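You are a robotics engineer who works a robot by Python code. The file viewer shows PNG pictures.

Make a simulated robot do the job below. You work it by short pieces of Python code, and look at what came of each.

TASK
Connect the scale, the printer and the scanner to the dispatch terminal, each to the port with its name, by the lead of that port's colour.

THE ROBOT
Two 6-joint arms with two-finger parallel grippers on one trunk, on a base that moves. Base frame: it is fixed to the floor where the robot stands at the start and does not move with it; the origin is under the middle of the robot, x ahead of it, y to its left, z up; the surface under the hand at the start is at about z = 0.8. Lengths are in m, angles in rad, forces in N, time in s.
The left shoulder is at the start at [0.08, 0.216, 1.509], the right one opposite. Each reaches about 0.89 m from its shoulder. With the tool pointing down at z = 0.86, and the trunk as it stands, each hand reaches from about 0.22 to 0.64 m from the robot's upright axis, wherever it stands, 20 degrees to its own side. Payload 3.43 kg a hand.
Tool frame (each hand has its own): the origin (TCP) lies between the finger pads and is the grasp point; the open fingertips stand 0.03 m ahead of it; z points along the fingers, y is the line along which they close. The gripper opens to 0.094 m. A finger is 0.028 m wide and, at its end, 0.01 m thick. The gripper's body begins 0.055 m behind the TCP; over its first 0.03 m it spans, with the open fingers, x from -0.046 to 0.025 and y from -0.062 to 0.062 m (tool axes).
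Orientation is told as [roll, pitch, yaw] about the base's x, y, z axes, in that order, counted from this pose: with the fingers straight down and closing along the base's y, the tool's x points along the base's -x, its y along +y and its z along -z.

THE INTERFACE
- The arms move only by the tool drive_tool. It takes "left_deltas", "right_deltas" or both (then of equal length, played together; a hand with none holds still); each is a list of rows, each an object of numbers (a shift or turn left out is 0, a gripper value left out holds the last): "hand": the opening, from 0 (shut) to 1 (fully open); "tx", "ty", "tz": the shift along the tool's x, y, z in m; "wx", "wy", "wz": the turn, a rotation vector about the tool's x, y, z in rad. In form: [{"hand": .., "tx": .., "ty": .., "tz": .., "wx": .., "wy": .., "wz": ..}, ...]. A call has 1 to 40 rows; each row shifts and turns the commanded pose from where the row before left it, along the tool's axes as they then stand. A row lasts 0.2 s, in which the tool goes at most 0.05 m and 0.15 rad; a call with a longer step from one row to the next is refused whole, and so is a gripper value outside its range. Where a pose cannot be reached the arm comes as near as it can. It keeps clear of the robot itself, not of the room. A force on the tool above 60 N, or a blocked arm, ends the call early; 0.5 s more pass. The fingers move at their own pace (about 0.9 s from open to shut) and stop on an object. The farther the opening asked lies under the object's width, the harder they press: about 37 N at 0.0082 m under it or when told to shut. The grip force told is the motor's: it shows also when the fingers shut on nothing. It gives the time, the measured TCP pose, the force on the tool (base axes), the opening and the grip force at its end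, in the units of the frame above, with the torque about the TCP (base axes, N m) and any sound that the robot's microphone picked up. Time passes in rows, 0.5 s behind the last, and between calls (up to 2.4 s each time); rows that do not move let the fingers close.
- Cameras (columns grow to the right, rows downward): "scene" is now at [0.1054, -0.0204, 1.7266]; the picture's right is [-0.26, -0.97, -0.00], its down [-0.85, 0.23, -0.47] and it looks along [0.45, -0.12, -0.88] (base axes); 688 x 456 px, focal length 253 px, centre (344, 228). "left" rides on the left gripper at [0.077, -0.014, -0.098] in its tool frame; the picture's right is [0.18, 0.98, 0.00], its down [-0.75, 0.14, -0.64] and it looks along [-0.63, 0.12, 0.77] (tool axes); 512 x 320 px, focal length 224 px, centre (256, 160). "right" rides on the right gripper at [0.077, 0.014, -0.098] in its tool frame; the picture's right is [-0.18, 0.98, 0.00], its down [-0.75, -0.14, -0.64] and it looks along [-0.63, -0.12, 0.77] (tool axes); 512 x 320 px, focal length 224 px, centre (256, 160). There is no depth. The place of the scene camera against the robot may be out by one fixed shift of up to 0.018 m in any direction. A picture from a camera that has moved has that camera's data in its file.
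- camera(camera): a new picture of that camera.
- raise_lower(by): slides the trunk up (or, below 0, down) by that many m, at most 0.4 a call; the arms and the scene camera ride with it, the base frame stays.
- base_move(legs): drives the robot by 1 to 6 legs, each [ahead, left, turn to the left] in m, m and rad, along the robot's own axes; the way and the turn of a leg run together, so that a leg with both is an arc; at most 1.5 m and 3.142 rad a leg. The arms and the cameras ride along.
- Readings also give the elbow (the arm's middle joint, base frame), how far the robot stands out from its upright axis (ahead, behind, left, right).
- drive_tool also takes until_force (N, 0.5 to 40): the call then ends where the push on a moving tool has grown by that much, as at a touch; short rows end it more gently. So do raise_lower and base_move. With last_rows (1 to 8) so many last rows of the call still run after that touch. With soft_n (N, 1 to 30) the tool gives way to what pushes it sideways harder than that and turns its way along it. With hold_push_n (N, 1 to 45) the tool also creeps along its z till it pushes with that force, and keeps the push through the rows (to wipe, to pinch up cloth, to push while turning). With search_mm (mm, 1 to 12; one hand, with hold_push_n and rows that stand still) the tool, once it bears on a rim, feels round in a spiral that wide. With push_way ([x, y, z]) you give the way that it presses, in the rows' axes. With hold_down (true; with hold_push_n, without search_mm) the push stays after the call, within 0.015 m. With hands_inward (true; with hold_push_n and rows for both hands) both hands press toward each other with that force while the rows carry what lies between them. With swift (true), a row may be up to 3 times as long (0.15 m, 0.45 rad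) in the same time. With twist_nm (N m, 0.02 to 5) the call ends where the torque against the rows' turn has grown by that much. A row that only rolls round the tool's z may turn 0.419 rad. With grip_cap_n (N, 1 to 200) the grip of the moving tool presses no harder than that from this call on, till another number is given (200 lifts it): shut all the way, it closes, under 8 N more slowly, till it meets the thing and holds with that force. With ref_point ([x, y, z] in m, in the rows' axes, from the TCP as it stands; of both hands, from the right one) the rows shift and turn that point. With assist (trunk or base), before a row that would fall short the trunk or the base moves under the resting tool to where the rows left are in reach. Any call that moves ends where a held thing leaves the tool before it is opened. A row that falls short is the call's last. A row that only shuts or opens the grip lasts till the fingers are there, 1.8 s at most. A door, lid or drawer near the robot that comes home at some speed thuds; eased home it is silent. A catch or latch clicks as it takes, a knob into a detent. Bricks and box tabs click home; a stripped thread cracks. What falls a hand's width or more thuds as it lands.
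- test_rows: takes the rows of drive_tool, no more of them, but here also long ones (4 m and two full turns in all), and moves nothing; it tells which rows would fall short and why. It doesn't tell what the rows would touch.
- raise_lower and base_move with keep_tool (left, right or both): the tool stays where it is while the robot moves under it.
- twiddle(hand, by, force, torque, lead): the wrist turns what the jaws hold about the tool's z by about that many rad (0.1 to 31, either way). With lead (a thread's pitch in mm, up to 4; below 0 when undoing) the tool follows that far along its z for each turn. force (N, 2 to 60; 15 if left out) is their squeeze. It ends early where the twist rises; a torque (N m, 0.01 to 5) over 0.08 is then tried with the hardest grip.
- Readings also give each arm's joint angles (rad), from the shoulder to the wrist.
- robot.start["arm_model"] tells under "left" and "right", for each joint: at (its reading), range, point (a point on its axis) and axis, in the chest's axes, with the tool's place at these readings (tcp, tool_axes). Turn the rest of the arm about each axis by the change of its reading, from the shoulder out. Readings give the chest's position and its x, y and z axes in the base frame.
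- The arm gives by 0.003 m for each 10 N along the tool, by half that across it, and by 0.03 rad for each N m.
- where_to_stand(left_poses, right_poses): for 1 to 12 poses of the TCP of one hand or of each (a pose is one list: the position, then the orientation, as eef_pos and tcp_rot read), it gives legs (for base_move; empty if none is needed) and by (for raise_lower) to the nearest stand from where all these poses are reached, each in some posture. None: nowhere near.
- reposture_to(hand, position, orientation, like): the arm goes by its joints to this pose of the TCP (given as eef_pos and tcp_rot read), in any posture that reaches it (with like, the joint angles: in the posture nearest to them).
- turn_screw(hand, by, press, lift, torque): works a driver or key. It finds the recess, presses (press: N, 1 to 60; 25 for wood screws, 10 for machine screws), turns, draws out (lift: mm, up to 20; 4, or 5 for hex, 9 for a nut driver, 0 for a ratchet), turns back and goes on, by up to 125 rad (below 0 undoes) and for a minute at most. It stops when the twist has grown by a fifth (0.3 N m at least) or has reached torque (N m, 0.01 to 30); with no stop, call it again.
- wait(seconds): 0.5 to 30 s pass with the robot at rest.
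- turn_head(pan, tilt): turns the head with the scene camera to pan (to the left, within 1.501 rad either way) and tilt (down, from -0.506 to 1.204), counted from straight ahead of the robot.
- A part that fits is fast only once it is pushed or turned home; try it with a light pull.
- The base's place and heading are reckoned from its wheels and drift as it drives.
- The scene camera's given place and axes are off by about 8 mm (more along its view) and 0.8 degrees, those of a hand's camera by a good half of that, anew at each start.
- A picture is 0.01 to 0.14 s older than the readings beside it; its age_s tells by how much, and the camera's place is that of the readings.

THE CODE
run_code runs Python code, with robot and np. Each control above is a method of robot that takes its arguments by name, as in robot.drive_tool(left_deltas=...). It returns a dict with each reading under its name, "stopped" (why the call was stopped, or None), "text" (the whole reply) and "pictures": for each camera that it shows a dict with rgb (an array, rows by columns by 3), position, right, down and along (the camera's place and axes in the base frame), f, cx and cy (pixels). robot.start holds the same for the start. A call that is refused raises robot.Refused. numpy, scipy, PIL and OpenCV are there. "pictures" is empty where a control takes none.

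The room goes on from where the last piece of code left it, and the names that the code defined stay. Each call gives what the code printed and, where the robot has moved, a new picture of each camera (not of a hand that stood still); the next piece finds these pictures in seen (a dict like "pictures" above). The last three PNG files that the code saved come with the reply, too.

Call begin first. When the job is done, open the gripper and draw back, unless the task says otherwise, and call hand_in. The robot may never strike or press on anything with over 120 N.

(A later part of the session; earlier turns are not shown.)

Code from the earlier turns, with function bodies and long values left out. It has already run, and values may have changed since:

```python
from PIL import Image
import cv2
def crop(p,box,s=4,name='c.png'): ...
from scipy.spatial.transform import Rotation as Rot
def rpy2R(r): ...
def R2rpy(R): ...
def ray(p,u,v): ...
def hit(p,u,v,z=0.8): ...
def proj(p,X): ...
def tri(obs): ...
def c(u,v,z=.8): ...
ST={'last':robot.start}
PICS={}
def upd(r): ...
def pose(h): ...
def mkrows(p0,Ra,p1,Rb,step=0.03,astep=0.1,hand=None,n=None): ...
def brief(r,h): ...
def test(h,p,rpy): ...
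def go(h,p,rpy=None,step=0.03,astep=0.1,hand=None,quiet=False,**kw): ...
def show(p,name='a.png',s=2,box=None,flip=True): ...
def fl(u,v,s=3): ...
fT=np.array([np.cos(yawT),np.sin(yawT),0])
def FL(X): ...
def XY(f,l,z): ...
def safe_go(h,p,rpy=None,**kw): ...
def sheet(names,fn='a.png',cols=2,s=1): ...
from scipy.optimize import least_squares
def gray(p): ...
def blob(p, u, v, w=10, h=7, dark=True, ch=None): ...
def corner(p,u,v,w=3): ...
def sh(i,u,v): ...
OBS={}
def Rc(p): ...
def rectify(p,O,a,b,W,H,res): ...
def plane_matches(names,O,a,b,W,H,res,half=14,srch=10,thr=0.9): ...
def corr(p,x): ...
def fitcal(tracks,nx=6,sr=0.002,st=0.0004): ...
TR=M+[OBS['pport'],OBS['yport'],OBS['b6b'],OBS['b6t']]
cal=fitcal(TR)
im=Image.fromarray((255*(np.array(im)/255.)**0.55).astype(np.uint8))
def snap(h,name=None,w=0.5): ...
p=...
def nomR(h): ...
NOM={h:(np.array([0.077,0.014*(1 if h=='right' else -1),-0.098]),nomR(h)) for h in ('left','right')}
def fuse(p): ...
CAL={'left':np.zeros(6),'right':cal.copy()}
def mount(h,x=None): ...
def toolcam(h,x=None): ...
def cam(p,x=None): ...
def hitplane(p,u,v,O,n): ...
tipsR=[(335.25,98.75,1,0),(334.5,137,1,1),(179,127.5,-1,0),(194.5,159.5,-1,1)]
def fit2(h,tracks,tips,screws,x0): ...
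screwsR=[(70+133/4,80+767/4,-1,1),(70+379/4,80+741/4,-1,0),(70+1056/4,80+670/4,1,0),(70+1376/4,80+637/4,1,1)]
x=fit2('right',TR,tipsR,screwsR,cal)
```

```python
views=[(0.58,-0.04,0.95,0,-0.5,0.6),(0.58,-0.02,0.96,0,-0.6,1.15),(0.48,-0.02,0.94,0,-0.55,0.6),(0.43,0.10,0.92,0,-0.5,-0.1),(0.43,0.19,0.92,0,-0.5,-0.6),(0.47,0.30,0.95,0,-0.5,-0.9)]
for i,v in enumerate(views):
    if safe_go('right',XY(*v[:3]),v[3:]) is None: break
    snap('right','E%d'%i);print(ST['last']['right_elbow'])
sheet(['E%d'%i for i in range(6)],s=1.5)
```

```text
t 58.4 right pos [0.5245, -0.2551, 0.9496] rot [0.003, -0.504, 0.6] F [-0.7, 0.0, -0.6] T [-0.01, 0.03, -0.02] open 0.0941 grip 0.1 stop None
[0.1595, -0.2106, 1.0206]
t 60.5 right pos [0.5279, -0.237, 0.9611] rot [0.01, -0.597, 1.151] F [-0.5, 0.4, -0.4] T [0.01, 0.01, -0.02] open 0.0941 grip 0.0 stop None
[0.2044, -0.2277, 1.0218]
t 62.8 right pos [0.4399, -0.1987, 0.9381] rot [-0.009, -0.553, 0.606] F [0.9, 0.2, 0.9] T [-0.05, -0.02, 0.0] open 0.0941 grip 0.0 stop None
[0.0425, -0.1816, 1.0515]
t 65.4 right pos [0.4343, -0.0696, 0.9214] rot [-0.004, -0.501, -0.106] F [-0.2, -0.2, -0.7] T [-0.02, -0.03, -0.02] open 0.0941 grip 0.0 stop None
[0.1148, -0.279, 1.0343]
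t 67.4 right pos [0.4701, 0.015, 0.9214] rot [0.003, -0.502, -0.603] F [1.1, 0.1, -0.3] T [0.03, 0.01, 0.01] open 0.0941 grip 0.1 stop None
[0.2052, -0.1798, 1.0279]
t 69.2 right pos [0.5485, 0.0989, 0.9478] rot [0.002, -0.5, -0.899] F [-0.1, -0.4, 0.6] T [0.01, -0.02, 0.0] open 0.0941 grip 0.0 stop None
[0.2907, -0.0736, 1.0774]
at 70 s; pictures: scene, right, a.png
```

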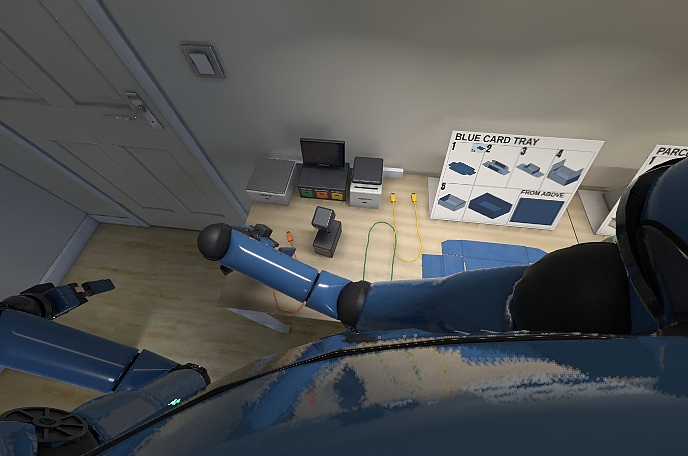

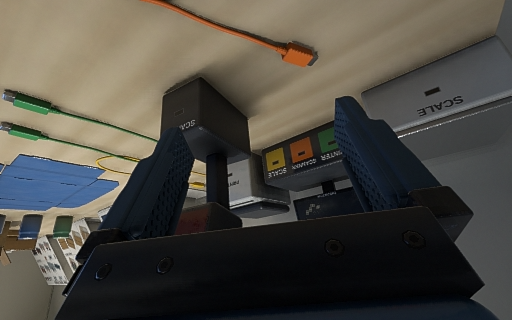

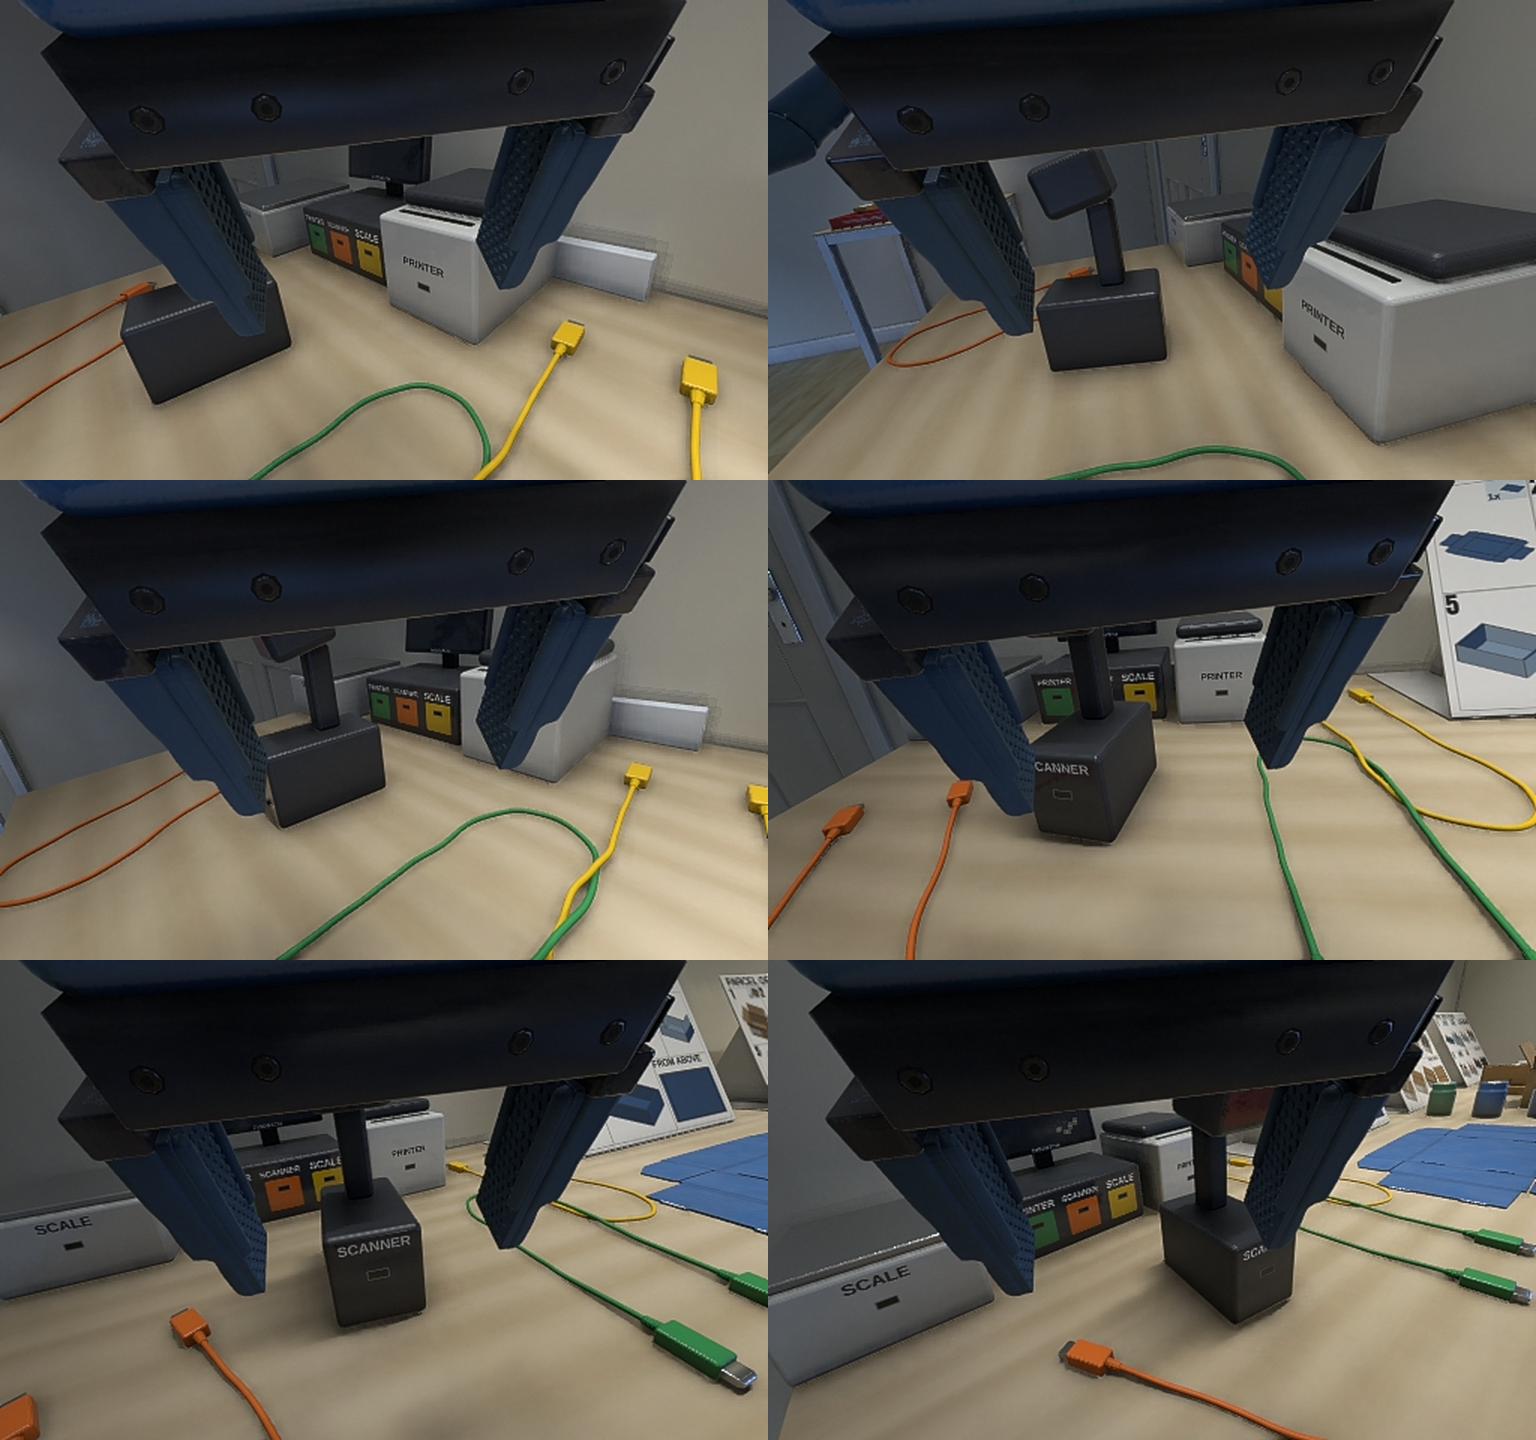

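```python
def E(i,u,v): return (cam(PICS['E%d'%i]),*sh(i,u,v))
def Eb(i,u,v,w=7,h=5):
    p=PICS['E%d'%i];return (cam(p),*blob(p,*sh(i,u,v),w,h))
def rep(n,o):
    X,e=tri(o);print(n,'FL',FL(X),'xy',X,np.array(e).ravel());return X
PORT={}
PORT['scanner']=rep('scanner',[E(3,1062,795),E(4,377,1274),E(5,1267,1272)])
PORT['scale']=rep('scale',[Eb(4,73,1245,10,6),Eb(5,887,1303,12,7),(cam(PICS['C3']),*sh(3,854,719))])
PORT['green']=rep('green',[Eb(0,317,231,4,3),Eb(2,380,700,4,3),Eb(3,1056,698,5,4),Eb(5,1039,1225,6,4),(cam(PICS['C5']),*blob(PICS['C5'],*sh(5,788,1248),9,5))])
PORT['orange']=rep('orange',[Eb(0,340,243,4,3),Eb(2,406,707,4,3),Eb(4,284,1187,6,4),Eb(5,1083,1209,6,4),(cam(PICS['C5']),*blob(PICS['C5'],*sh(5,855,1243),9,5))])
PORT['yellow']=rep('yellow',[Eb(0,367,255,4,3),Eb(2,438,714,4,3),Eb(3,1138,693,5,4),Eb(4,328,1179,5,4),Eb(5,1123,1195,5,4)]+[(cam(p),u,v) for p,u,v in OBS['yport']])
PORT['printer']=rep('printer',[Eb(0,423,287),Eb(1,1320,344,8,8),Eb(3,1221,692),Eb(4,410,1166)]+[(cam(p),u,v) for p,u,v in OBS['pport']])
for n,a_ in [('scan FR',(0,156,405)),('scan BR',(0,291,346)),('scan FR',(1,1053,371)),('scan BR',(1,1167,359)),('scan FR',(2,281,829)),('scan BR',(2,385,786)),('scan FL',(4,338,1328)),('scan FR',(4,426,1311)),('scan FL',(5,1239,1325)),('scan BL',(5,1165,1264)),('pr FL',(0,389,304)),('pr FR',(0,475,343)),('pr FL',(1,1283,350)),('pr FR',(1,1379,443)),('pr FL',(3,1178,723)),('scale FR',(4,175,1258)),('scale',(4,0,1297)),('scale FR',(5,993,1300)),('scale',(5,770,1392))]:
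    print(n,FL(hit(*E(*a_),0.8)))
A=hit(*E(1,1053,371));B=hit(*E(1,1167,359));d=(B-A)/np.linalg.norm(B-A);n_=np.array([-d[1],d[0],0])
for nm,u,v in [('basetop F',1037,311),('basetop B',1163,288),('head FT',1027,176),('head FB',1052,221),('head BB',1118,188),('head BT',1097,146)]:
    print(nm,FL(hitplane(*E(1,u,v),A+n_*(0.005 if 'head' in nm else 0),n_)))
O=PORT['yellow']
for nm,a_ in [('term top L',(2,367,672)),('term top R',(2,455,683))]: print(nm,FL(hitplane(*E(*a_),O,fT)))
print('printer top',FL(hitplane(*E(1,1391,303),PORT['printer'],fT)),'scale top',FL(hitplane(*E(5,958,1212),PORT['scale'],fT)))
rep('monitor BR',[E(0,425,190),E(2,487,649),E(5,1095,1140)])
```

```text
scanner FL [0.5018 0.1747 0.8406] xy [ 0.5307 -0.0265  0.8406] [-0.2  0.2  0.3 -0.7 -0.2  0.4]
scale FL [0.6859 0.4031 0.8415] xy [0.7871 0.116  0.8415] [ 0.1 -0.1 -0.   0.2 -0.  -0. ]
green FL [0.7259 0.2661 0.8417] xy [ 0.7727 -0.026   0.8417] [-0.1 -0.2 -0.5  0.1  0.3  0.3 -0.   0.1  1.3 -0.7]
orange FL [0.725  0.2099 0.8418] xy [ 0.7508 -0.0777  0.8418] [-0.1 -0.1 -0.6  0.1  0.3 -0.1 -0.2  0.1  1.2 -0.5]
yellow FL [0.7253 0.154  0.8411] xy [ 0.7301 -0.1297  0.8411] [-0.6 -0.3 -1.  -0.  -0.1  0.   0.2 -0.3 -0.  -0.1  1.   0.2  0.2 -0.7  1.2  0.1]
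printer FL [0.7035 0.0519 0.8412] xy [ 0.6715 -0.2161  0.8412] [-0.8 -0.6 -1.5 -0.2 -0.3  0.  -0.  -0.2  0.4  0.2  1.2 -0.   0.4  0.2  0.7 -0.  -0.1 -0.7]
scan FR [0.4978 0.1506 0.8   ]
scan BR [0.6031 0.1303 0.8   ]
scan FR [0.4958 0.1504 0.8   ]
scan BR [0.6019 0.13   0.8   ]
scan FR [0.4977 0.1516 0.8   ]
scan BR [0.6055 0.1323 0.8   ]
scan FL [0.5134 0.2039 0.8   ]
scan FR [0.4994 0.1423 0.8   ]
scan FL [0.5096 0.1983 0.8   ]
scan BL [0.6165 0.1813 0.8   ]
pr FL [0.7078 0.1088 0.8   ]
pr FR [0.7112 0.0059 0.8   ]
pr FL [0.7044 0.1055 0.8   ]
pr FR [0.7071 0.0033 0.8   ]
pr FL [0.7164 0.1075 0.8   ]
scale FR [0.6978 0.3342 0.8   ]
scale [0.7086 0.4841 0.8   ]
scale FR [0.692  0.3334 0.8   ]
scale [0.7036 0.4866 0.8   ]
basetop F [0.4948 0.1506 0.8635]
basetop B [0.6064 0.1291 0.8718]
head FT [0.5118 0.1524 0.9803]
head FB [0.5238 0.1501 0.9414]
head BB [0.5817 0.139  0.9617]
head BT [0.5706 0.1411 0.9962]
term top L [0.7253 0.2898 0.8849]
term top R [0.7253 0.1281 0.8832]
printer top [ 0.7035 -0.0004  0.8985] scale top [0.6859 0.3375 0.8954]
monitor BR FL [0.8072 0.136  0.903 ] xy [ 0.7992 -0.1771  0.903 ] [ 0.2  3.1  0.1 -3.5 -0.1  0.7]
at 70 s; pictures: none, as the robot has not moved
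```

```python
safe_go('right',[0.50,0.10,0.97],[0,-0.6,-0.6])
r=upd(robot.raise_lower(by=0.115)); brief(r,'right')
safe_go('right',[0.46,-0.05,1.12],[0,-0.7,0.3])
safe_go('right',[0.48,0.05,1.14],[0,-0.9,1.3])
safe_go('left',[0.58,0.36,1.04],[0,-0.5,0])
p=snap('right','H1');show(p,'a.png',3);print(ST['last']['text'])
```

```text
NOT MOVED right hand would fall short: row 3 (row 3: the arm would meet the robot's body; short by 0.018 m and 0.105 rad; no clear posture reaches the last pose from here; it does with the base 0.0 m ahead and 0.1 to the left; it does with the tool turned by [0.157, 0.209, 0.0] rad about the base axes; with assist the robot looks for a place from which the rows are in reach)
t 71.7 right pos [0.5467, 0.0994, 1.0609] rot [0.001, -0.5, -0.896] F [-0.2, 0.1, 0.3] T [0.0, -0.01, -0.02] open 0.0941 grip 0.0 stop None
t 74.8 right pos [0.4619, -0.0495, 1.1229] rot [0.006, -0.706, 0.292] F [0.0, -0.7, -0.5] T [-0.01, 0.01, -0.05] open 0.0941 grip 0.0 stop None
t 77.3 right pos [0.4793, 0.049, 1.1381] rot [0.001, -0.896, 1.295] F [0.1, -0.4, 0.2] T [0.0, -0.01, -0.03] open 0.0941 grip 0.0 stop None
t 79.4 left pos [0.5798, 0.3604, 1.0373] rot [0.001, -0.497, -0.001] F [0.5, 0.1, -0.5] T [-0.02, 0.0, 0.0] open 0.0937 grip 0.0 stop None
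t: 79.9
left_eef_pos: [0.5798, 0.3605, 1.0375]
left_tcp_rot: [-0.001, -0.499, 0.001]
left_force: [-0.4, -0.3, -0.3]
left_mean force: [0.14, -0.41, 0.41]
left_wrist_torque: [0.0, 0.0, 0.01]
left_opening: 0.0937
left_finger_force: 0.1
left_joint angles: [0.45, -0.031, 0.0, 1.967, 0.209, -1.482, -0.417]
left_elbow: [0.2002, 0.2258, 1.1342]
right_eef_pos: [0.4781, 0.0483, 1.1407]
right_tcp_rot: [0.002, -0.894, 1.294]
right_force: [-0.3, 0.0, 0.8]
right_mean force: [0.06, 0.16, 0.08]
right_wrist_torque: [-0.04, -0.01, 0.0]
right_opening: 0.0941
right_finger_force: 0.1
right_joint angles: [-0.408, -0.133, 0.0, 2.239, 0.658, -1.47, -0.737]
right_elbow: [0.1652, -0.2212, 1.1376]
trunk travel left (down, up): [-0.835, 0.005]
robot x, y, heading: [0.0943, 0.0002, -0.001]
stands out: [0.507, 0.377, 0.424, 0.308]
chest position: [0.0982, 0.0003, 1.5018]
chest axes: [[1.0, -0.003, -0.0002], [0.003, 1.0, 0.0001], [0.0002, -0.0001, 1.0]]
head pan, tilt: [-0.264, 1.082]
at 80 s; pictures: scene, right, left, a.png
```

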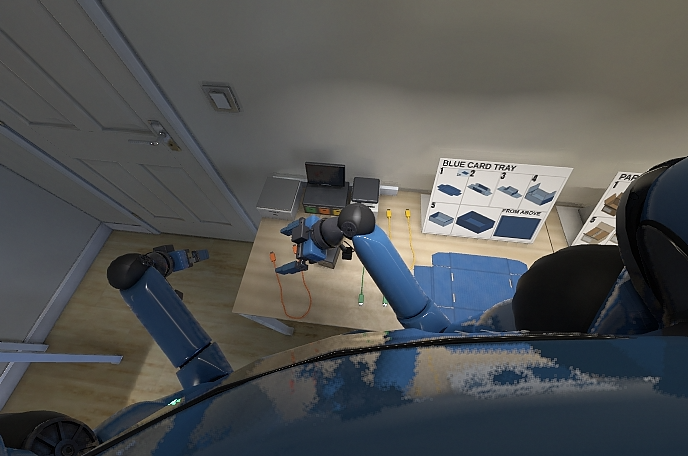

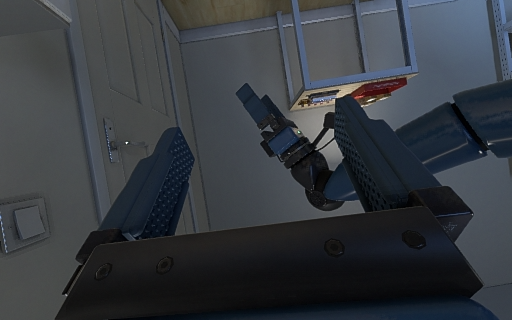

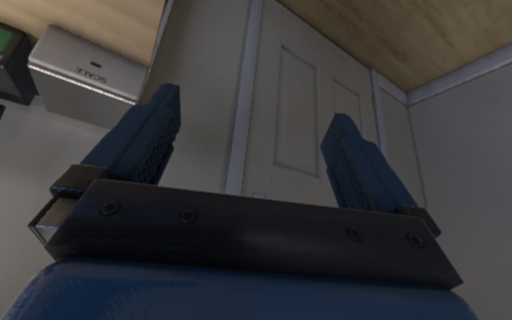

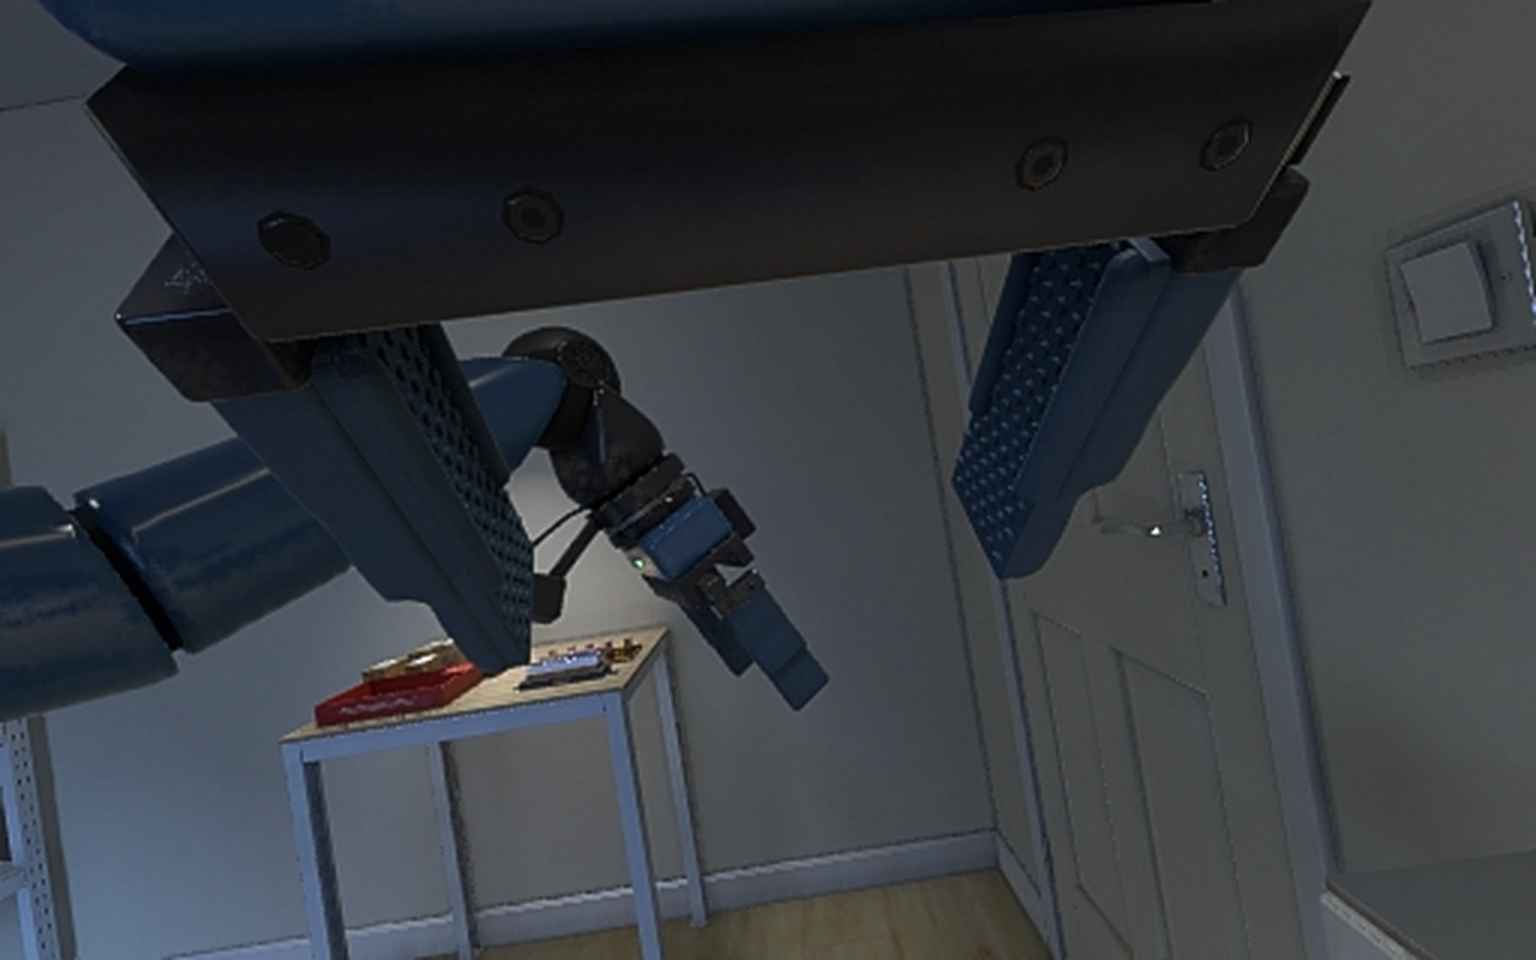

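```python
safe_go('left',[0.625,0.27,1.06],[0,-0.5,0])
p=snap('right','H2');P_,R_=pose('left')
O=P_+R_@np.array([0.13,-0.014,-0.25])
im,_,_=rectify(cam(p),O,-R_[:,0],R_[:,2],800,1200,0.00025)
im=(255*(im/255.)**0.6).astype(np.uint8).copy()
for k in range(0,800,80):
    cv2.line(im,(k+40,0),(k+40,1199),(255,255,0),1);cv2.putText(im,'%.2f'%(0.13-(k+40)*.00025),(k+42,15),0,0.5,(255,0,0),1)
for k in range(40,1200,80):
    cv2.line(im,(0,k),(799,k),(255,255,0),1);cv2.putText(im,'%.2f'%(-0.25+k*.00025),(2,k-3),0,0.5,(255,0,0),1)
Image.fromarray(im).save('a.png')
```

```text
t 81.1 left pos [0.6267, 0.2706, 1.0624] rot [0.002, -0.497, 0.001] F [0.5, -0.3, 0.1] T [0.03, 0.01, -0.06] open 0.0937 grip 0.0 stop None
at 82 s; pictures: scene, left, a.png
```

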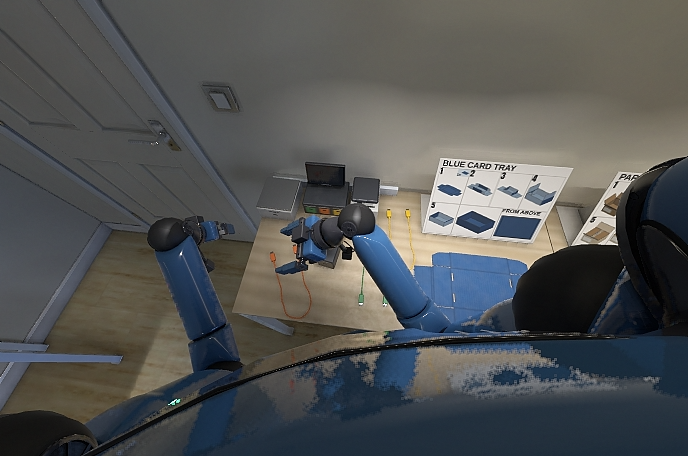

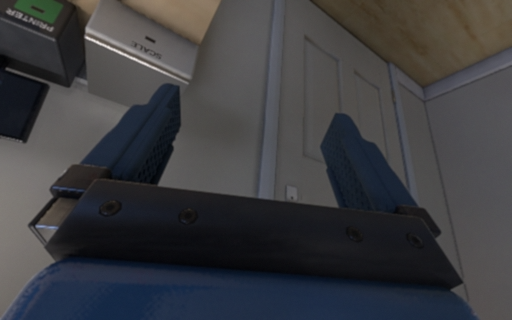

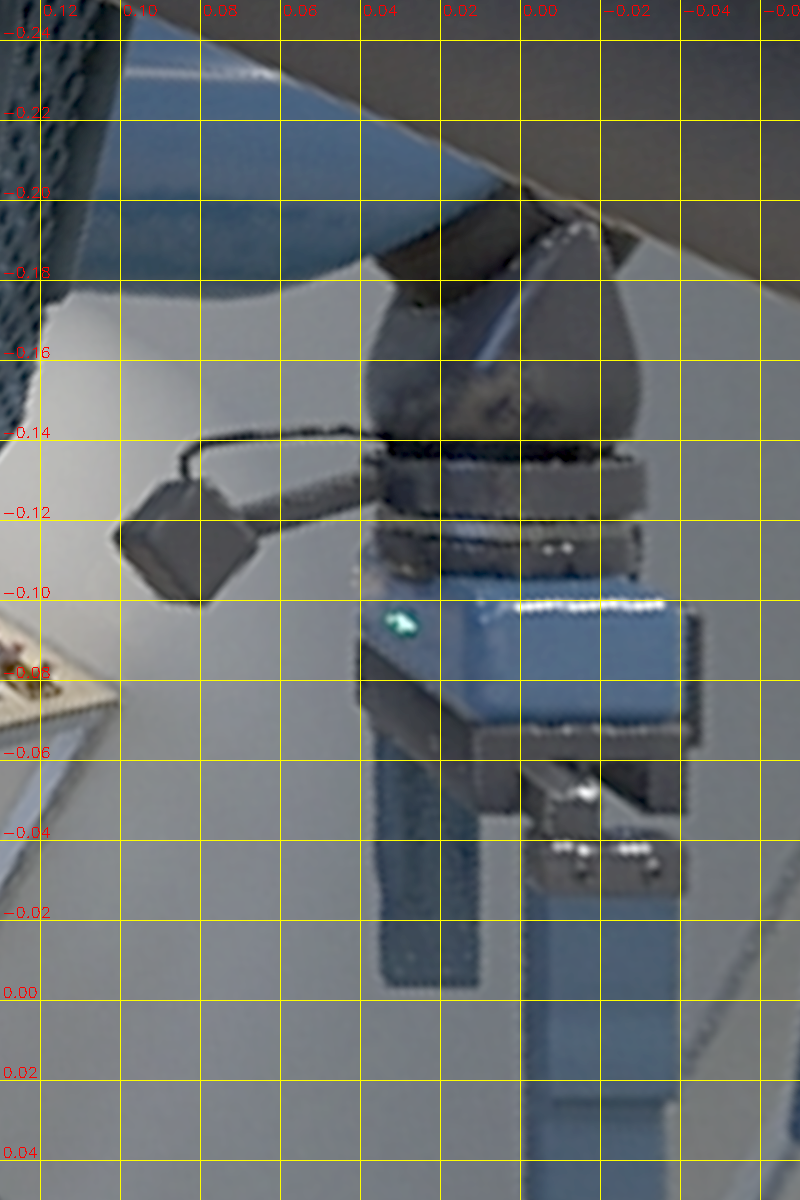

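```python
safe_go('left',[0.52,0.55,1.13],[0,-0.5,0.3])
p=corr(PICS['R2'],CAL['right'])
def cr(u,v): return 400-u/6,180-v/6
for n,u,v,z in [('bl',737,268,.809),('br',857,262,.809),('fl',738,425,.809),('fr',866,415,.809),('bot l',742,470,.8),('bot r',870,465,.8),('blade l0',755,443,.8068),('blade r0',851,435,.8068),('blade l1',757,503,.8068),('blade r1',855,495,.8068),('relief',795,232,.805)]:
    print(n,FL(hit(p,*cr(u,v),z)))
# reach tests for taking the right green plug from the cable side
print(ST['last']['right_joint angles'])
for yaw in (2.757,):
  for pit in (0.0,-0.25):
    print(robot.where_to_stand(right_poses=[list(XY(0.425,-0.06,0.83))+[0,pit,yaw]])['text'])
```

```text
t 84.4 left pos [0.5179, 0.5472, 1.1308] rot [0.003, -0.505, 0.294] F [0.6, -0.1, -1.3] T [0.02, 0.03, 0.01] open 0.0937 grip 0.0 stop None
bl [ 0.4222 -0.043   0.809 ]
br [ 0.4197 -0.0598  0.809 ]
fl [ 0.3933 -0.0409  0.809 ]
fr [ 0.3916 -0.0568  0.809 ]
bot l [ 0.3937 -0.0404  0.8   ]
bot r [ 0.3912 -0.0567  0.8   ]
blade l0 [ 0.3919 -0.0427  0.8068]
blade r0 [ 0.3907 -0.0546  0.8068]
blade l1 [ 0.3827 -0.0421  0.8068]
blade r1 [ 0.3815 -0.0538  0.8068]
relief [ 0.4327 -0.052   0.805 ]
[-0.408, -0.133, 0.0, 2.239, 0.658, -1.47, -0.737]
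legs: []
by: 0.0
legs: []
by: 0.0
at 84 s; pictures: scene, left
```

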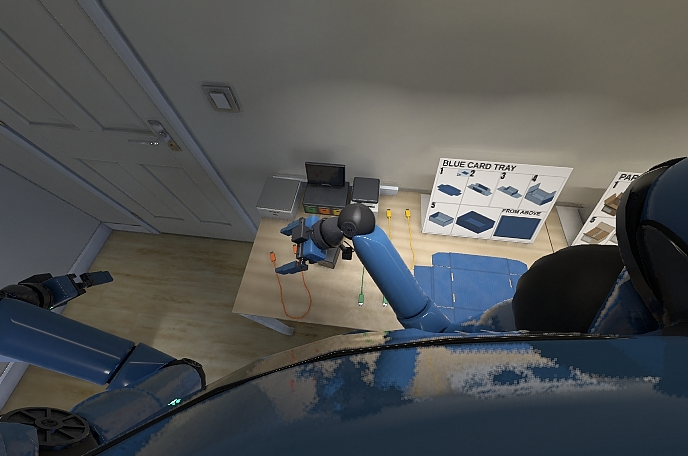

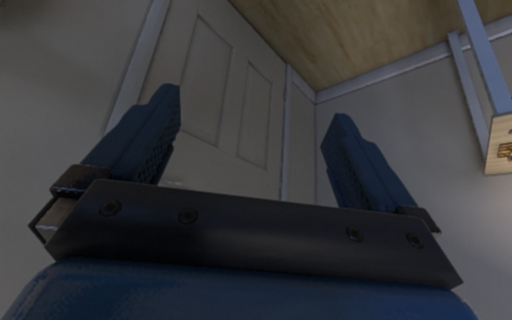

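```python
safe_go('right',[0.50,-0.2,1.10],[0,-0.6,0.0])
safe_go('right',XY(0.42,-0.05,0.93),[0,-0.15,-0.475])
safe_go('right',XY(0.405,-0.05,0.865),[0,0,-0.475],hand=0.45)
p=snap('right','G2a');show(p,'a.png',6,(160,20,400,180));print(ST['last']['right_elbow'],ST['last']['right_joint angles'])
```

```text
t 87.7 right pos [0.5014, -0.1995, 1.0954] rot [0.005, -0.597, 0.001] F [-0.5, 0.1, -0.8] T [0.02, 0.02, 0.02] open 0.0941 grip 0.0 stop None
t 89.8 right pos [0.3695, -0.2015, 0.9313] rot [0.0, -0.152, -0.474] F [-0.7, 0.0, 0.4] T [-0.02, -0.03, 0.04] open 0.0941 grip 0.0 stop None
t 90.8 right pos [0.3575, -0.2005, 0.8652] rot [-0.002, -0.004, -0.477] F [0.7, 0.2, -0.2] T [0.0, 0.0, -0.01] open 0.0421 grip 0.1 stop None
[0.0529, -0.2286, 1.1577] [-0.094, -0.456, 0.0, 1.859, -0.002, -1.401, 0.567]
at 91 s; pictures: scene, right, a.png
```

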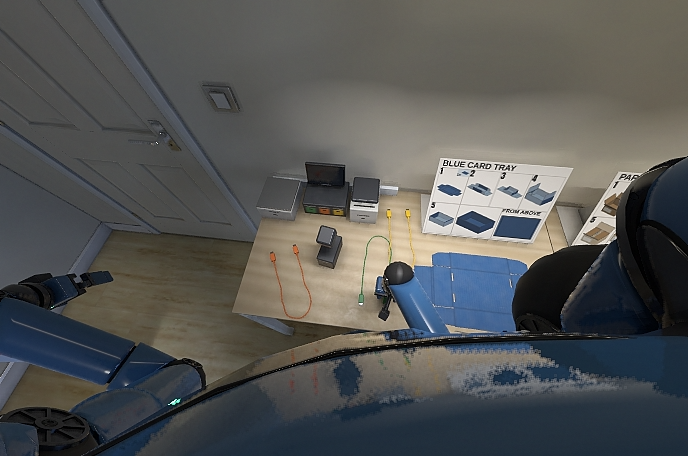

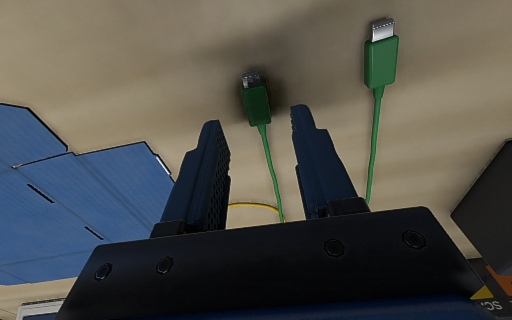

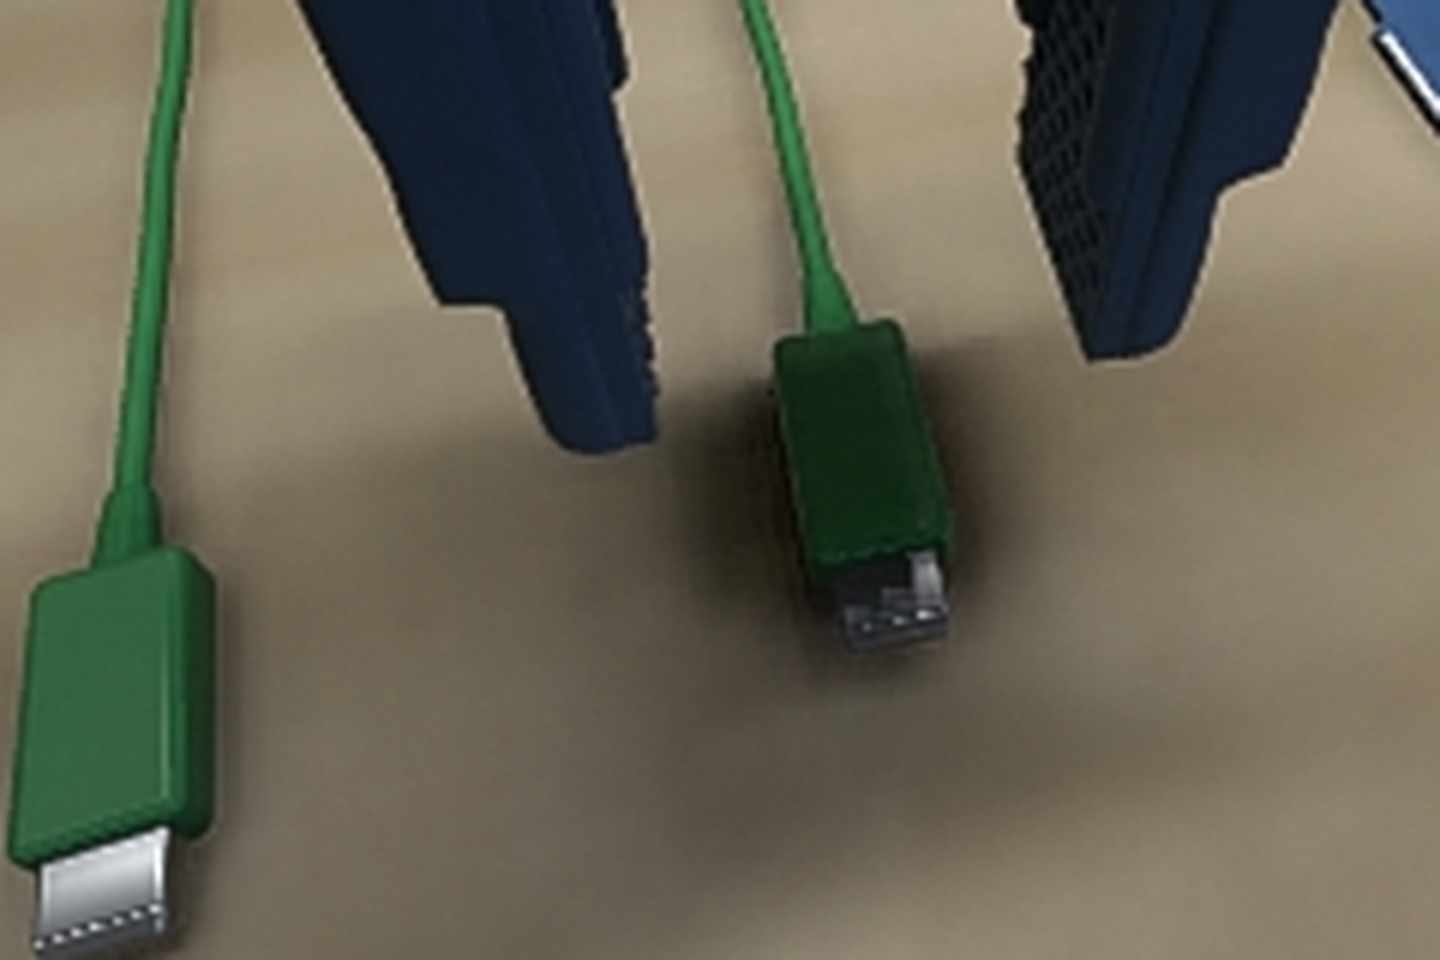

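```python
q=cam(PICS['G2a'])
cs=np.array([hit(q,*cr(u,v),0.809) for u,v in [(775,340),(897,322),(808,560),(948,538)]]);print(np.array([FL(c_) for c_ in cs]))
ctr=cs.mean(0);d=(cs[0]+cs[1]-cs[2]-cs[3]);yaw=np.arctan2(d[1],d[0]);print(ctr,yaw)
go('right',[ctr[0],ctr[1],0.842],[0,0,yaw],step=0.01)
r=go('right',[ctr[0],ctr[1],0.822],[0,0,yaw],step=0.0015,until_force=3)
p=snap('right','G2b');print(fuse(p)[0],ST['last']['right_mean force']);show(p,'a.png',6,(160,20,400,180))
```

```text
[[ 0.4198 -0.0445  0.809 ]
 [ 0.418  -0.06    0.809 ]
 [ 0.3911 -0.0412  0.809 ]
 [ 0.389  -0.0572  0.809 ]]
[ 0.3558 -0.1989  0.809 ] -0.4910893363284831
t 92.3 right pos [0.3557, -0.1993, 0.8405] rot [-0.003, 0.006, -0.482] F [0.5, 0.0, 0.4] T [0.0, -0.02, 0.01] open 0.0421 grip 0.1 stop None
t 94.8 right pos [0.3555, -0.1981, 0.83] rot [-0.003, 0.001, -0.493] F [-0.9, 0.1, 1.4] T [0.03, -0.02, 0.03] open 0.0421 grip 0.1 stop stopped in row 10 (right hand): the force on the tool changed by as much as was asked; the commanded pose now lies on the row's line, as far along as the tool got
[ 0.3556 -0.1987  0.8298] [-0.91, 0.22, 1.42]
at 95 s; pictures: scene, right, a.png
```

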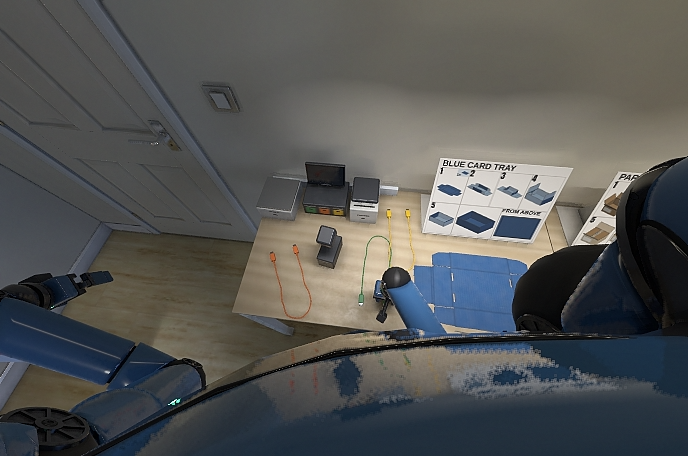

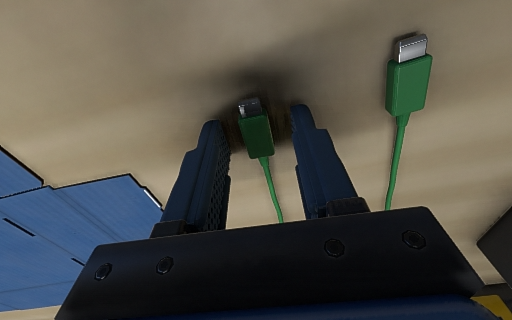

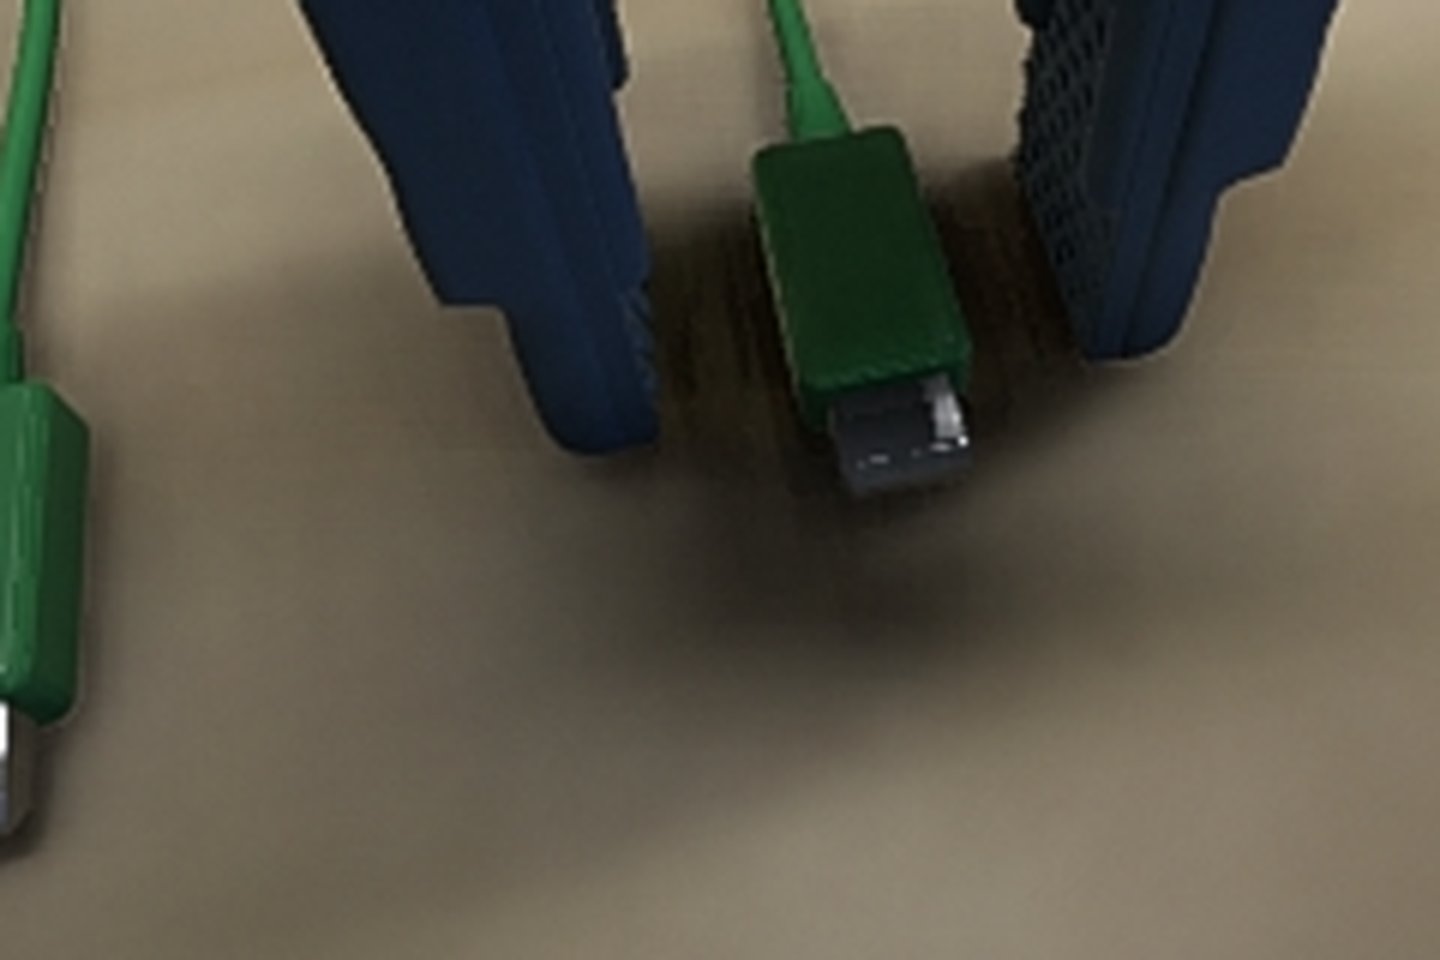

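```python
def rows_(h,rows,quiet=False,**kw):
    r=upd(robot.drive_tool(**{h+'_deltas':rows},**kw))
    if not quiet: brief(r,h)
    return r
def grip(h,v,**kw): return rows_(h,[dict(hand=v),dict(hand=v)],**kw)
rows_('right',[dict(tz=-0.0012)])
grip('right',0.0,grip_cap_n=20)
p=snap('right','G2c');show(p,'a.png',6,(160,20,400,180))
P_,R_=pose('right')
go('right',P_+[0,0,0.025],step=0.01)
safe_go('right',XY(0.445,-0.11,0.855),[0,0,0.75],step=0.01,astep=0.08)
```

```text
t 95.7 right pos [0.357, -0.1989, 0.8299] rot [-0.003, 0.001, -0.493] F [-0.1, 0.3, -0.4] T [0.0, -0.02, 0.04] open 0.0421 grip 0.1 stop None
t 97.6 right pos [0.3568, -0.1993, 0.8301] rot [-0.003, 0.001, -0.493] F [-0.1, 0.3, 0.2] T [0.0, 0.01, 0.02] open 0.016 grip 17.0 stop None
t 99.1 right pos [0.3556, -0.1975, 0.8553] rot [-0.001, 0.001, -0.493] F [0.9, -0.5, 0.3] T [0.04, 0.01, -0.01] open 0.016 grip 18.0 stop None
t 102.8 right pos [0.3717, -0.2703, 0.8557] rot [-0.003, -0.004, 0.753] F [0.4, -0.1, -0.4] T [0.01, -0.01, -0.03] open 0.016 grip 17.4 stop None
at 103 s; pictures: scene, right, a.png
```

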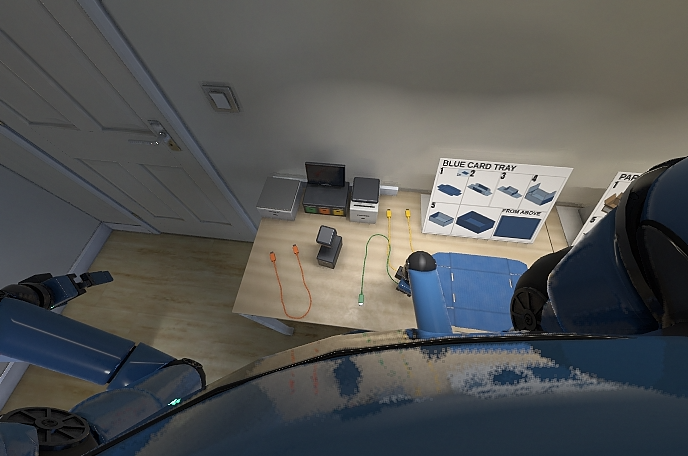

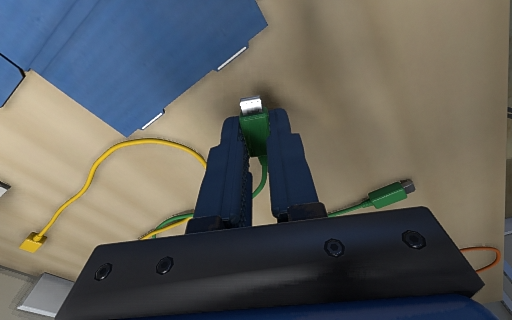

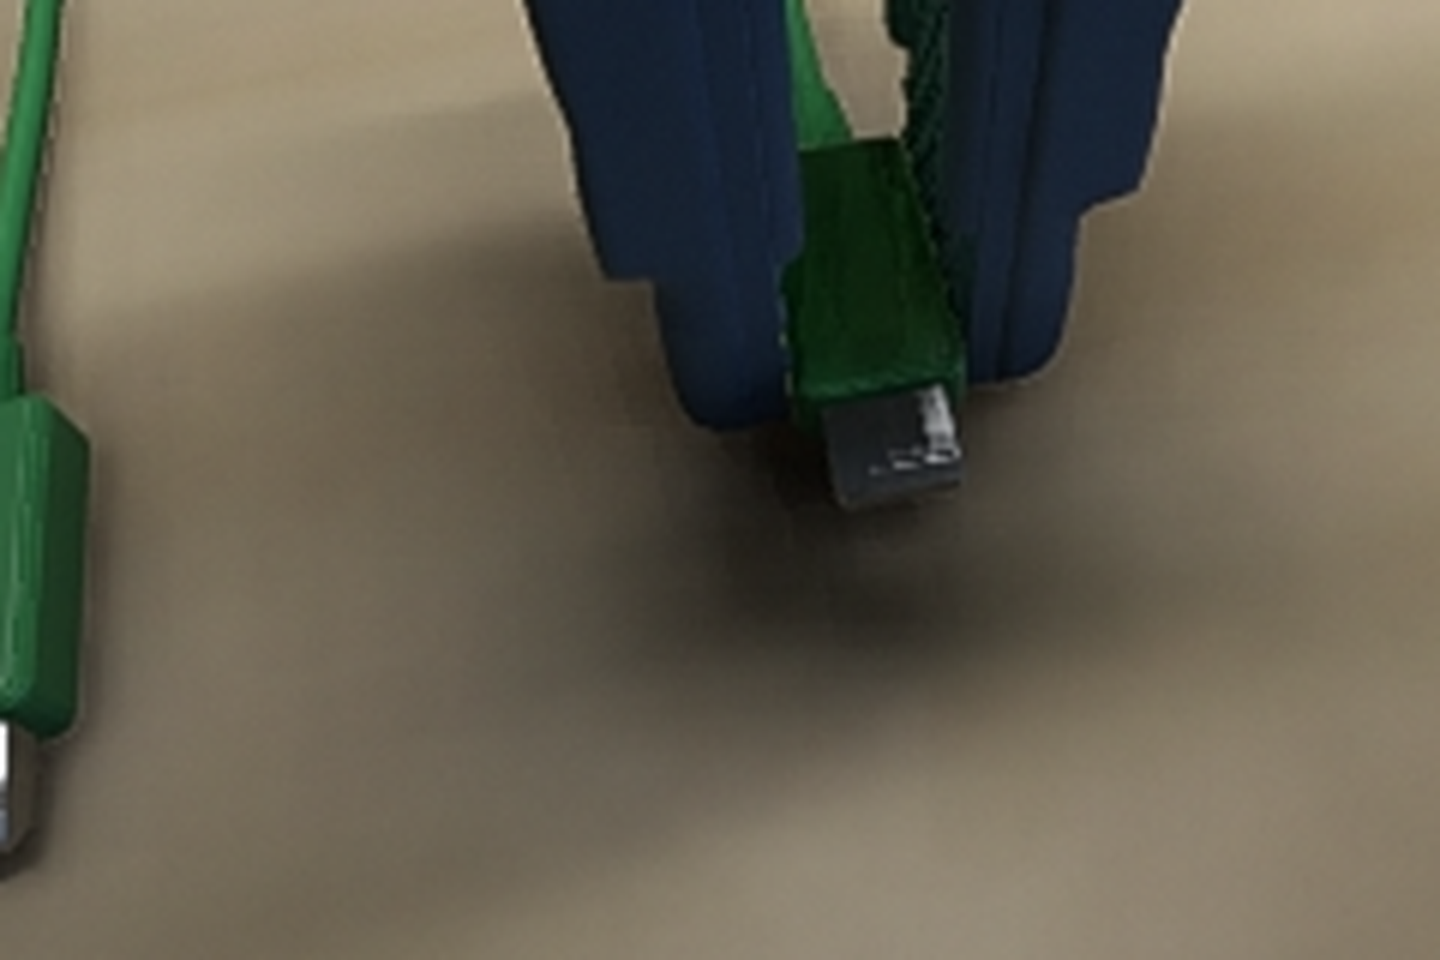

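```python
def setdown(h,op=0.4,zt=0.826):
    P_,R_=pose(h)
    if P_[2]>0.84: go(h,[P_[0],P_[1],0.838],step=0.01,quiet=True)
    go(h,[P_[0],P_[1],zt],step=0.0015,until_force=2.5)
    rows_(h,[dict(tz=-0.0005)],quiet=True)
    grip(h,op)
    P_,R_=pose(h)
    go(h,P_+[0,0,0.04],step=0.015)
setdown('right')
P_,R_=pose('right')
go('right',P_+[0,0,0.02],quiet=True)
safe_go('right',P_+[0,0,0.02],[0,0,-0.8])
safe_go('right',P_+[0,0,0.0],[0,0,0.75-np.pi])
p=snap('right','G2d');show(p,'a.png',6,(160,20,400,180));print(ST['last']['right_joint angles'])
```

```text
t 105.7 right pos [0.3702, -0.2706, 0.8306] rot [0.001, -0.004, 0.747] F [-0.3, -0.3, 0.5] T [-0.02, 0.04, -0.02] open 0.016 grip 17.8 stop stopped in row 8 (right hand): the force on the tool changed by as much as was asked; the commanded pose now lies on the row's line, as far along as the tool got
t 107.5 right pos [0.3711, -0.2707, 0.8312] rot [0.001, -0.004, 0.747] F [-0.8, 0.3, 0.8] T [0.03, 0.02, -0.02] open 0.0371 grip 0.0 stop None
t 108.6 right pos [0.3708, -0.2694, 0.8713] rot [0.0, -0.004, 0.749] F [-1.0, 0.0, 0.5] T [0.0, -0.03, 0.0] open 0.0371 grip 0.1 stop None
t 112.9 right pos [0.3686, -0.2703, 0.8914] rot [-0.002, -0.003, -0.798] F [-0.6, -0.1, 0.5] T [-0.01, 0.0, 0.05] open 0.0371 grip 0.1 stop None
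t 116.5 right pos [0.371, -0.2701, 0.8732] rot [-0.002, -0.002, -2.4] F [0.1, 0.4, -0.5] T [-0.01, 0.0, 0.04] open 0.0371 grip 0.0 stop None
[0.269, -0.408, 0.0, 1.854, 0.0, -1.449, 2.124]
at 117 s; pictures: scene, right, a.png
```

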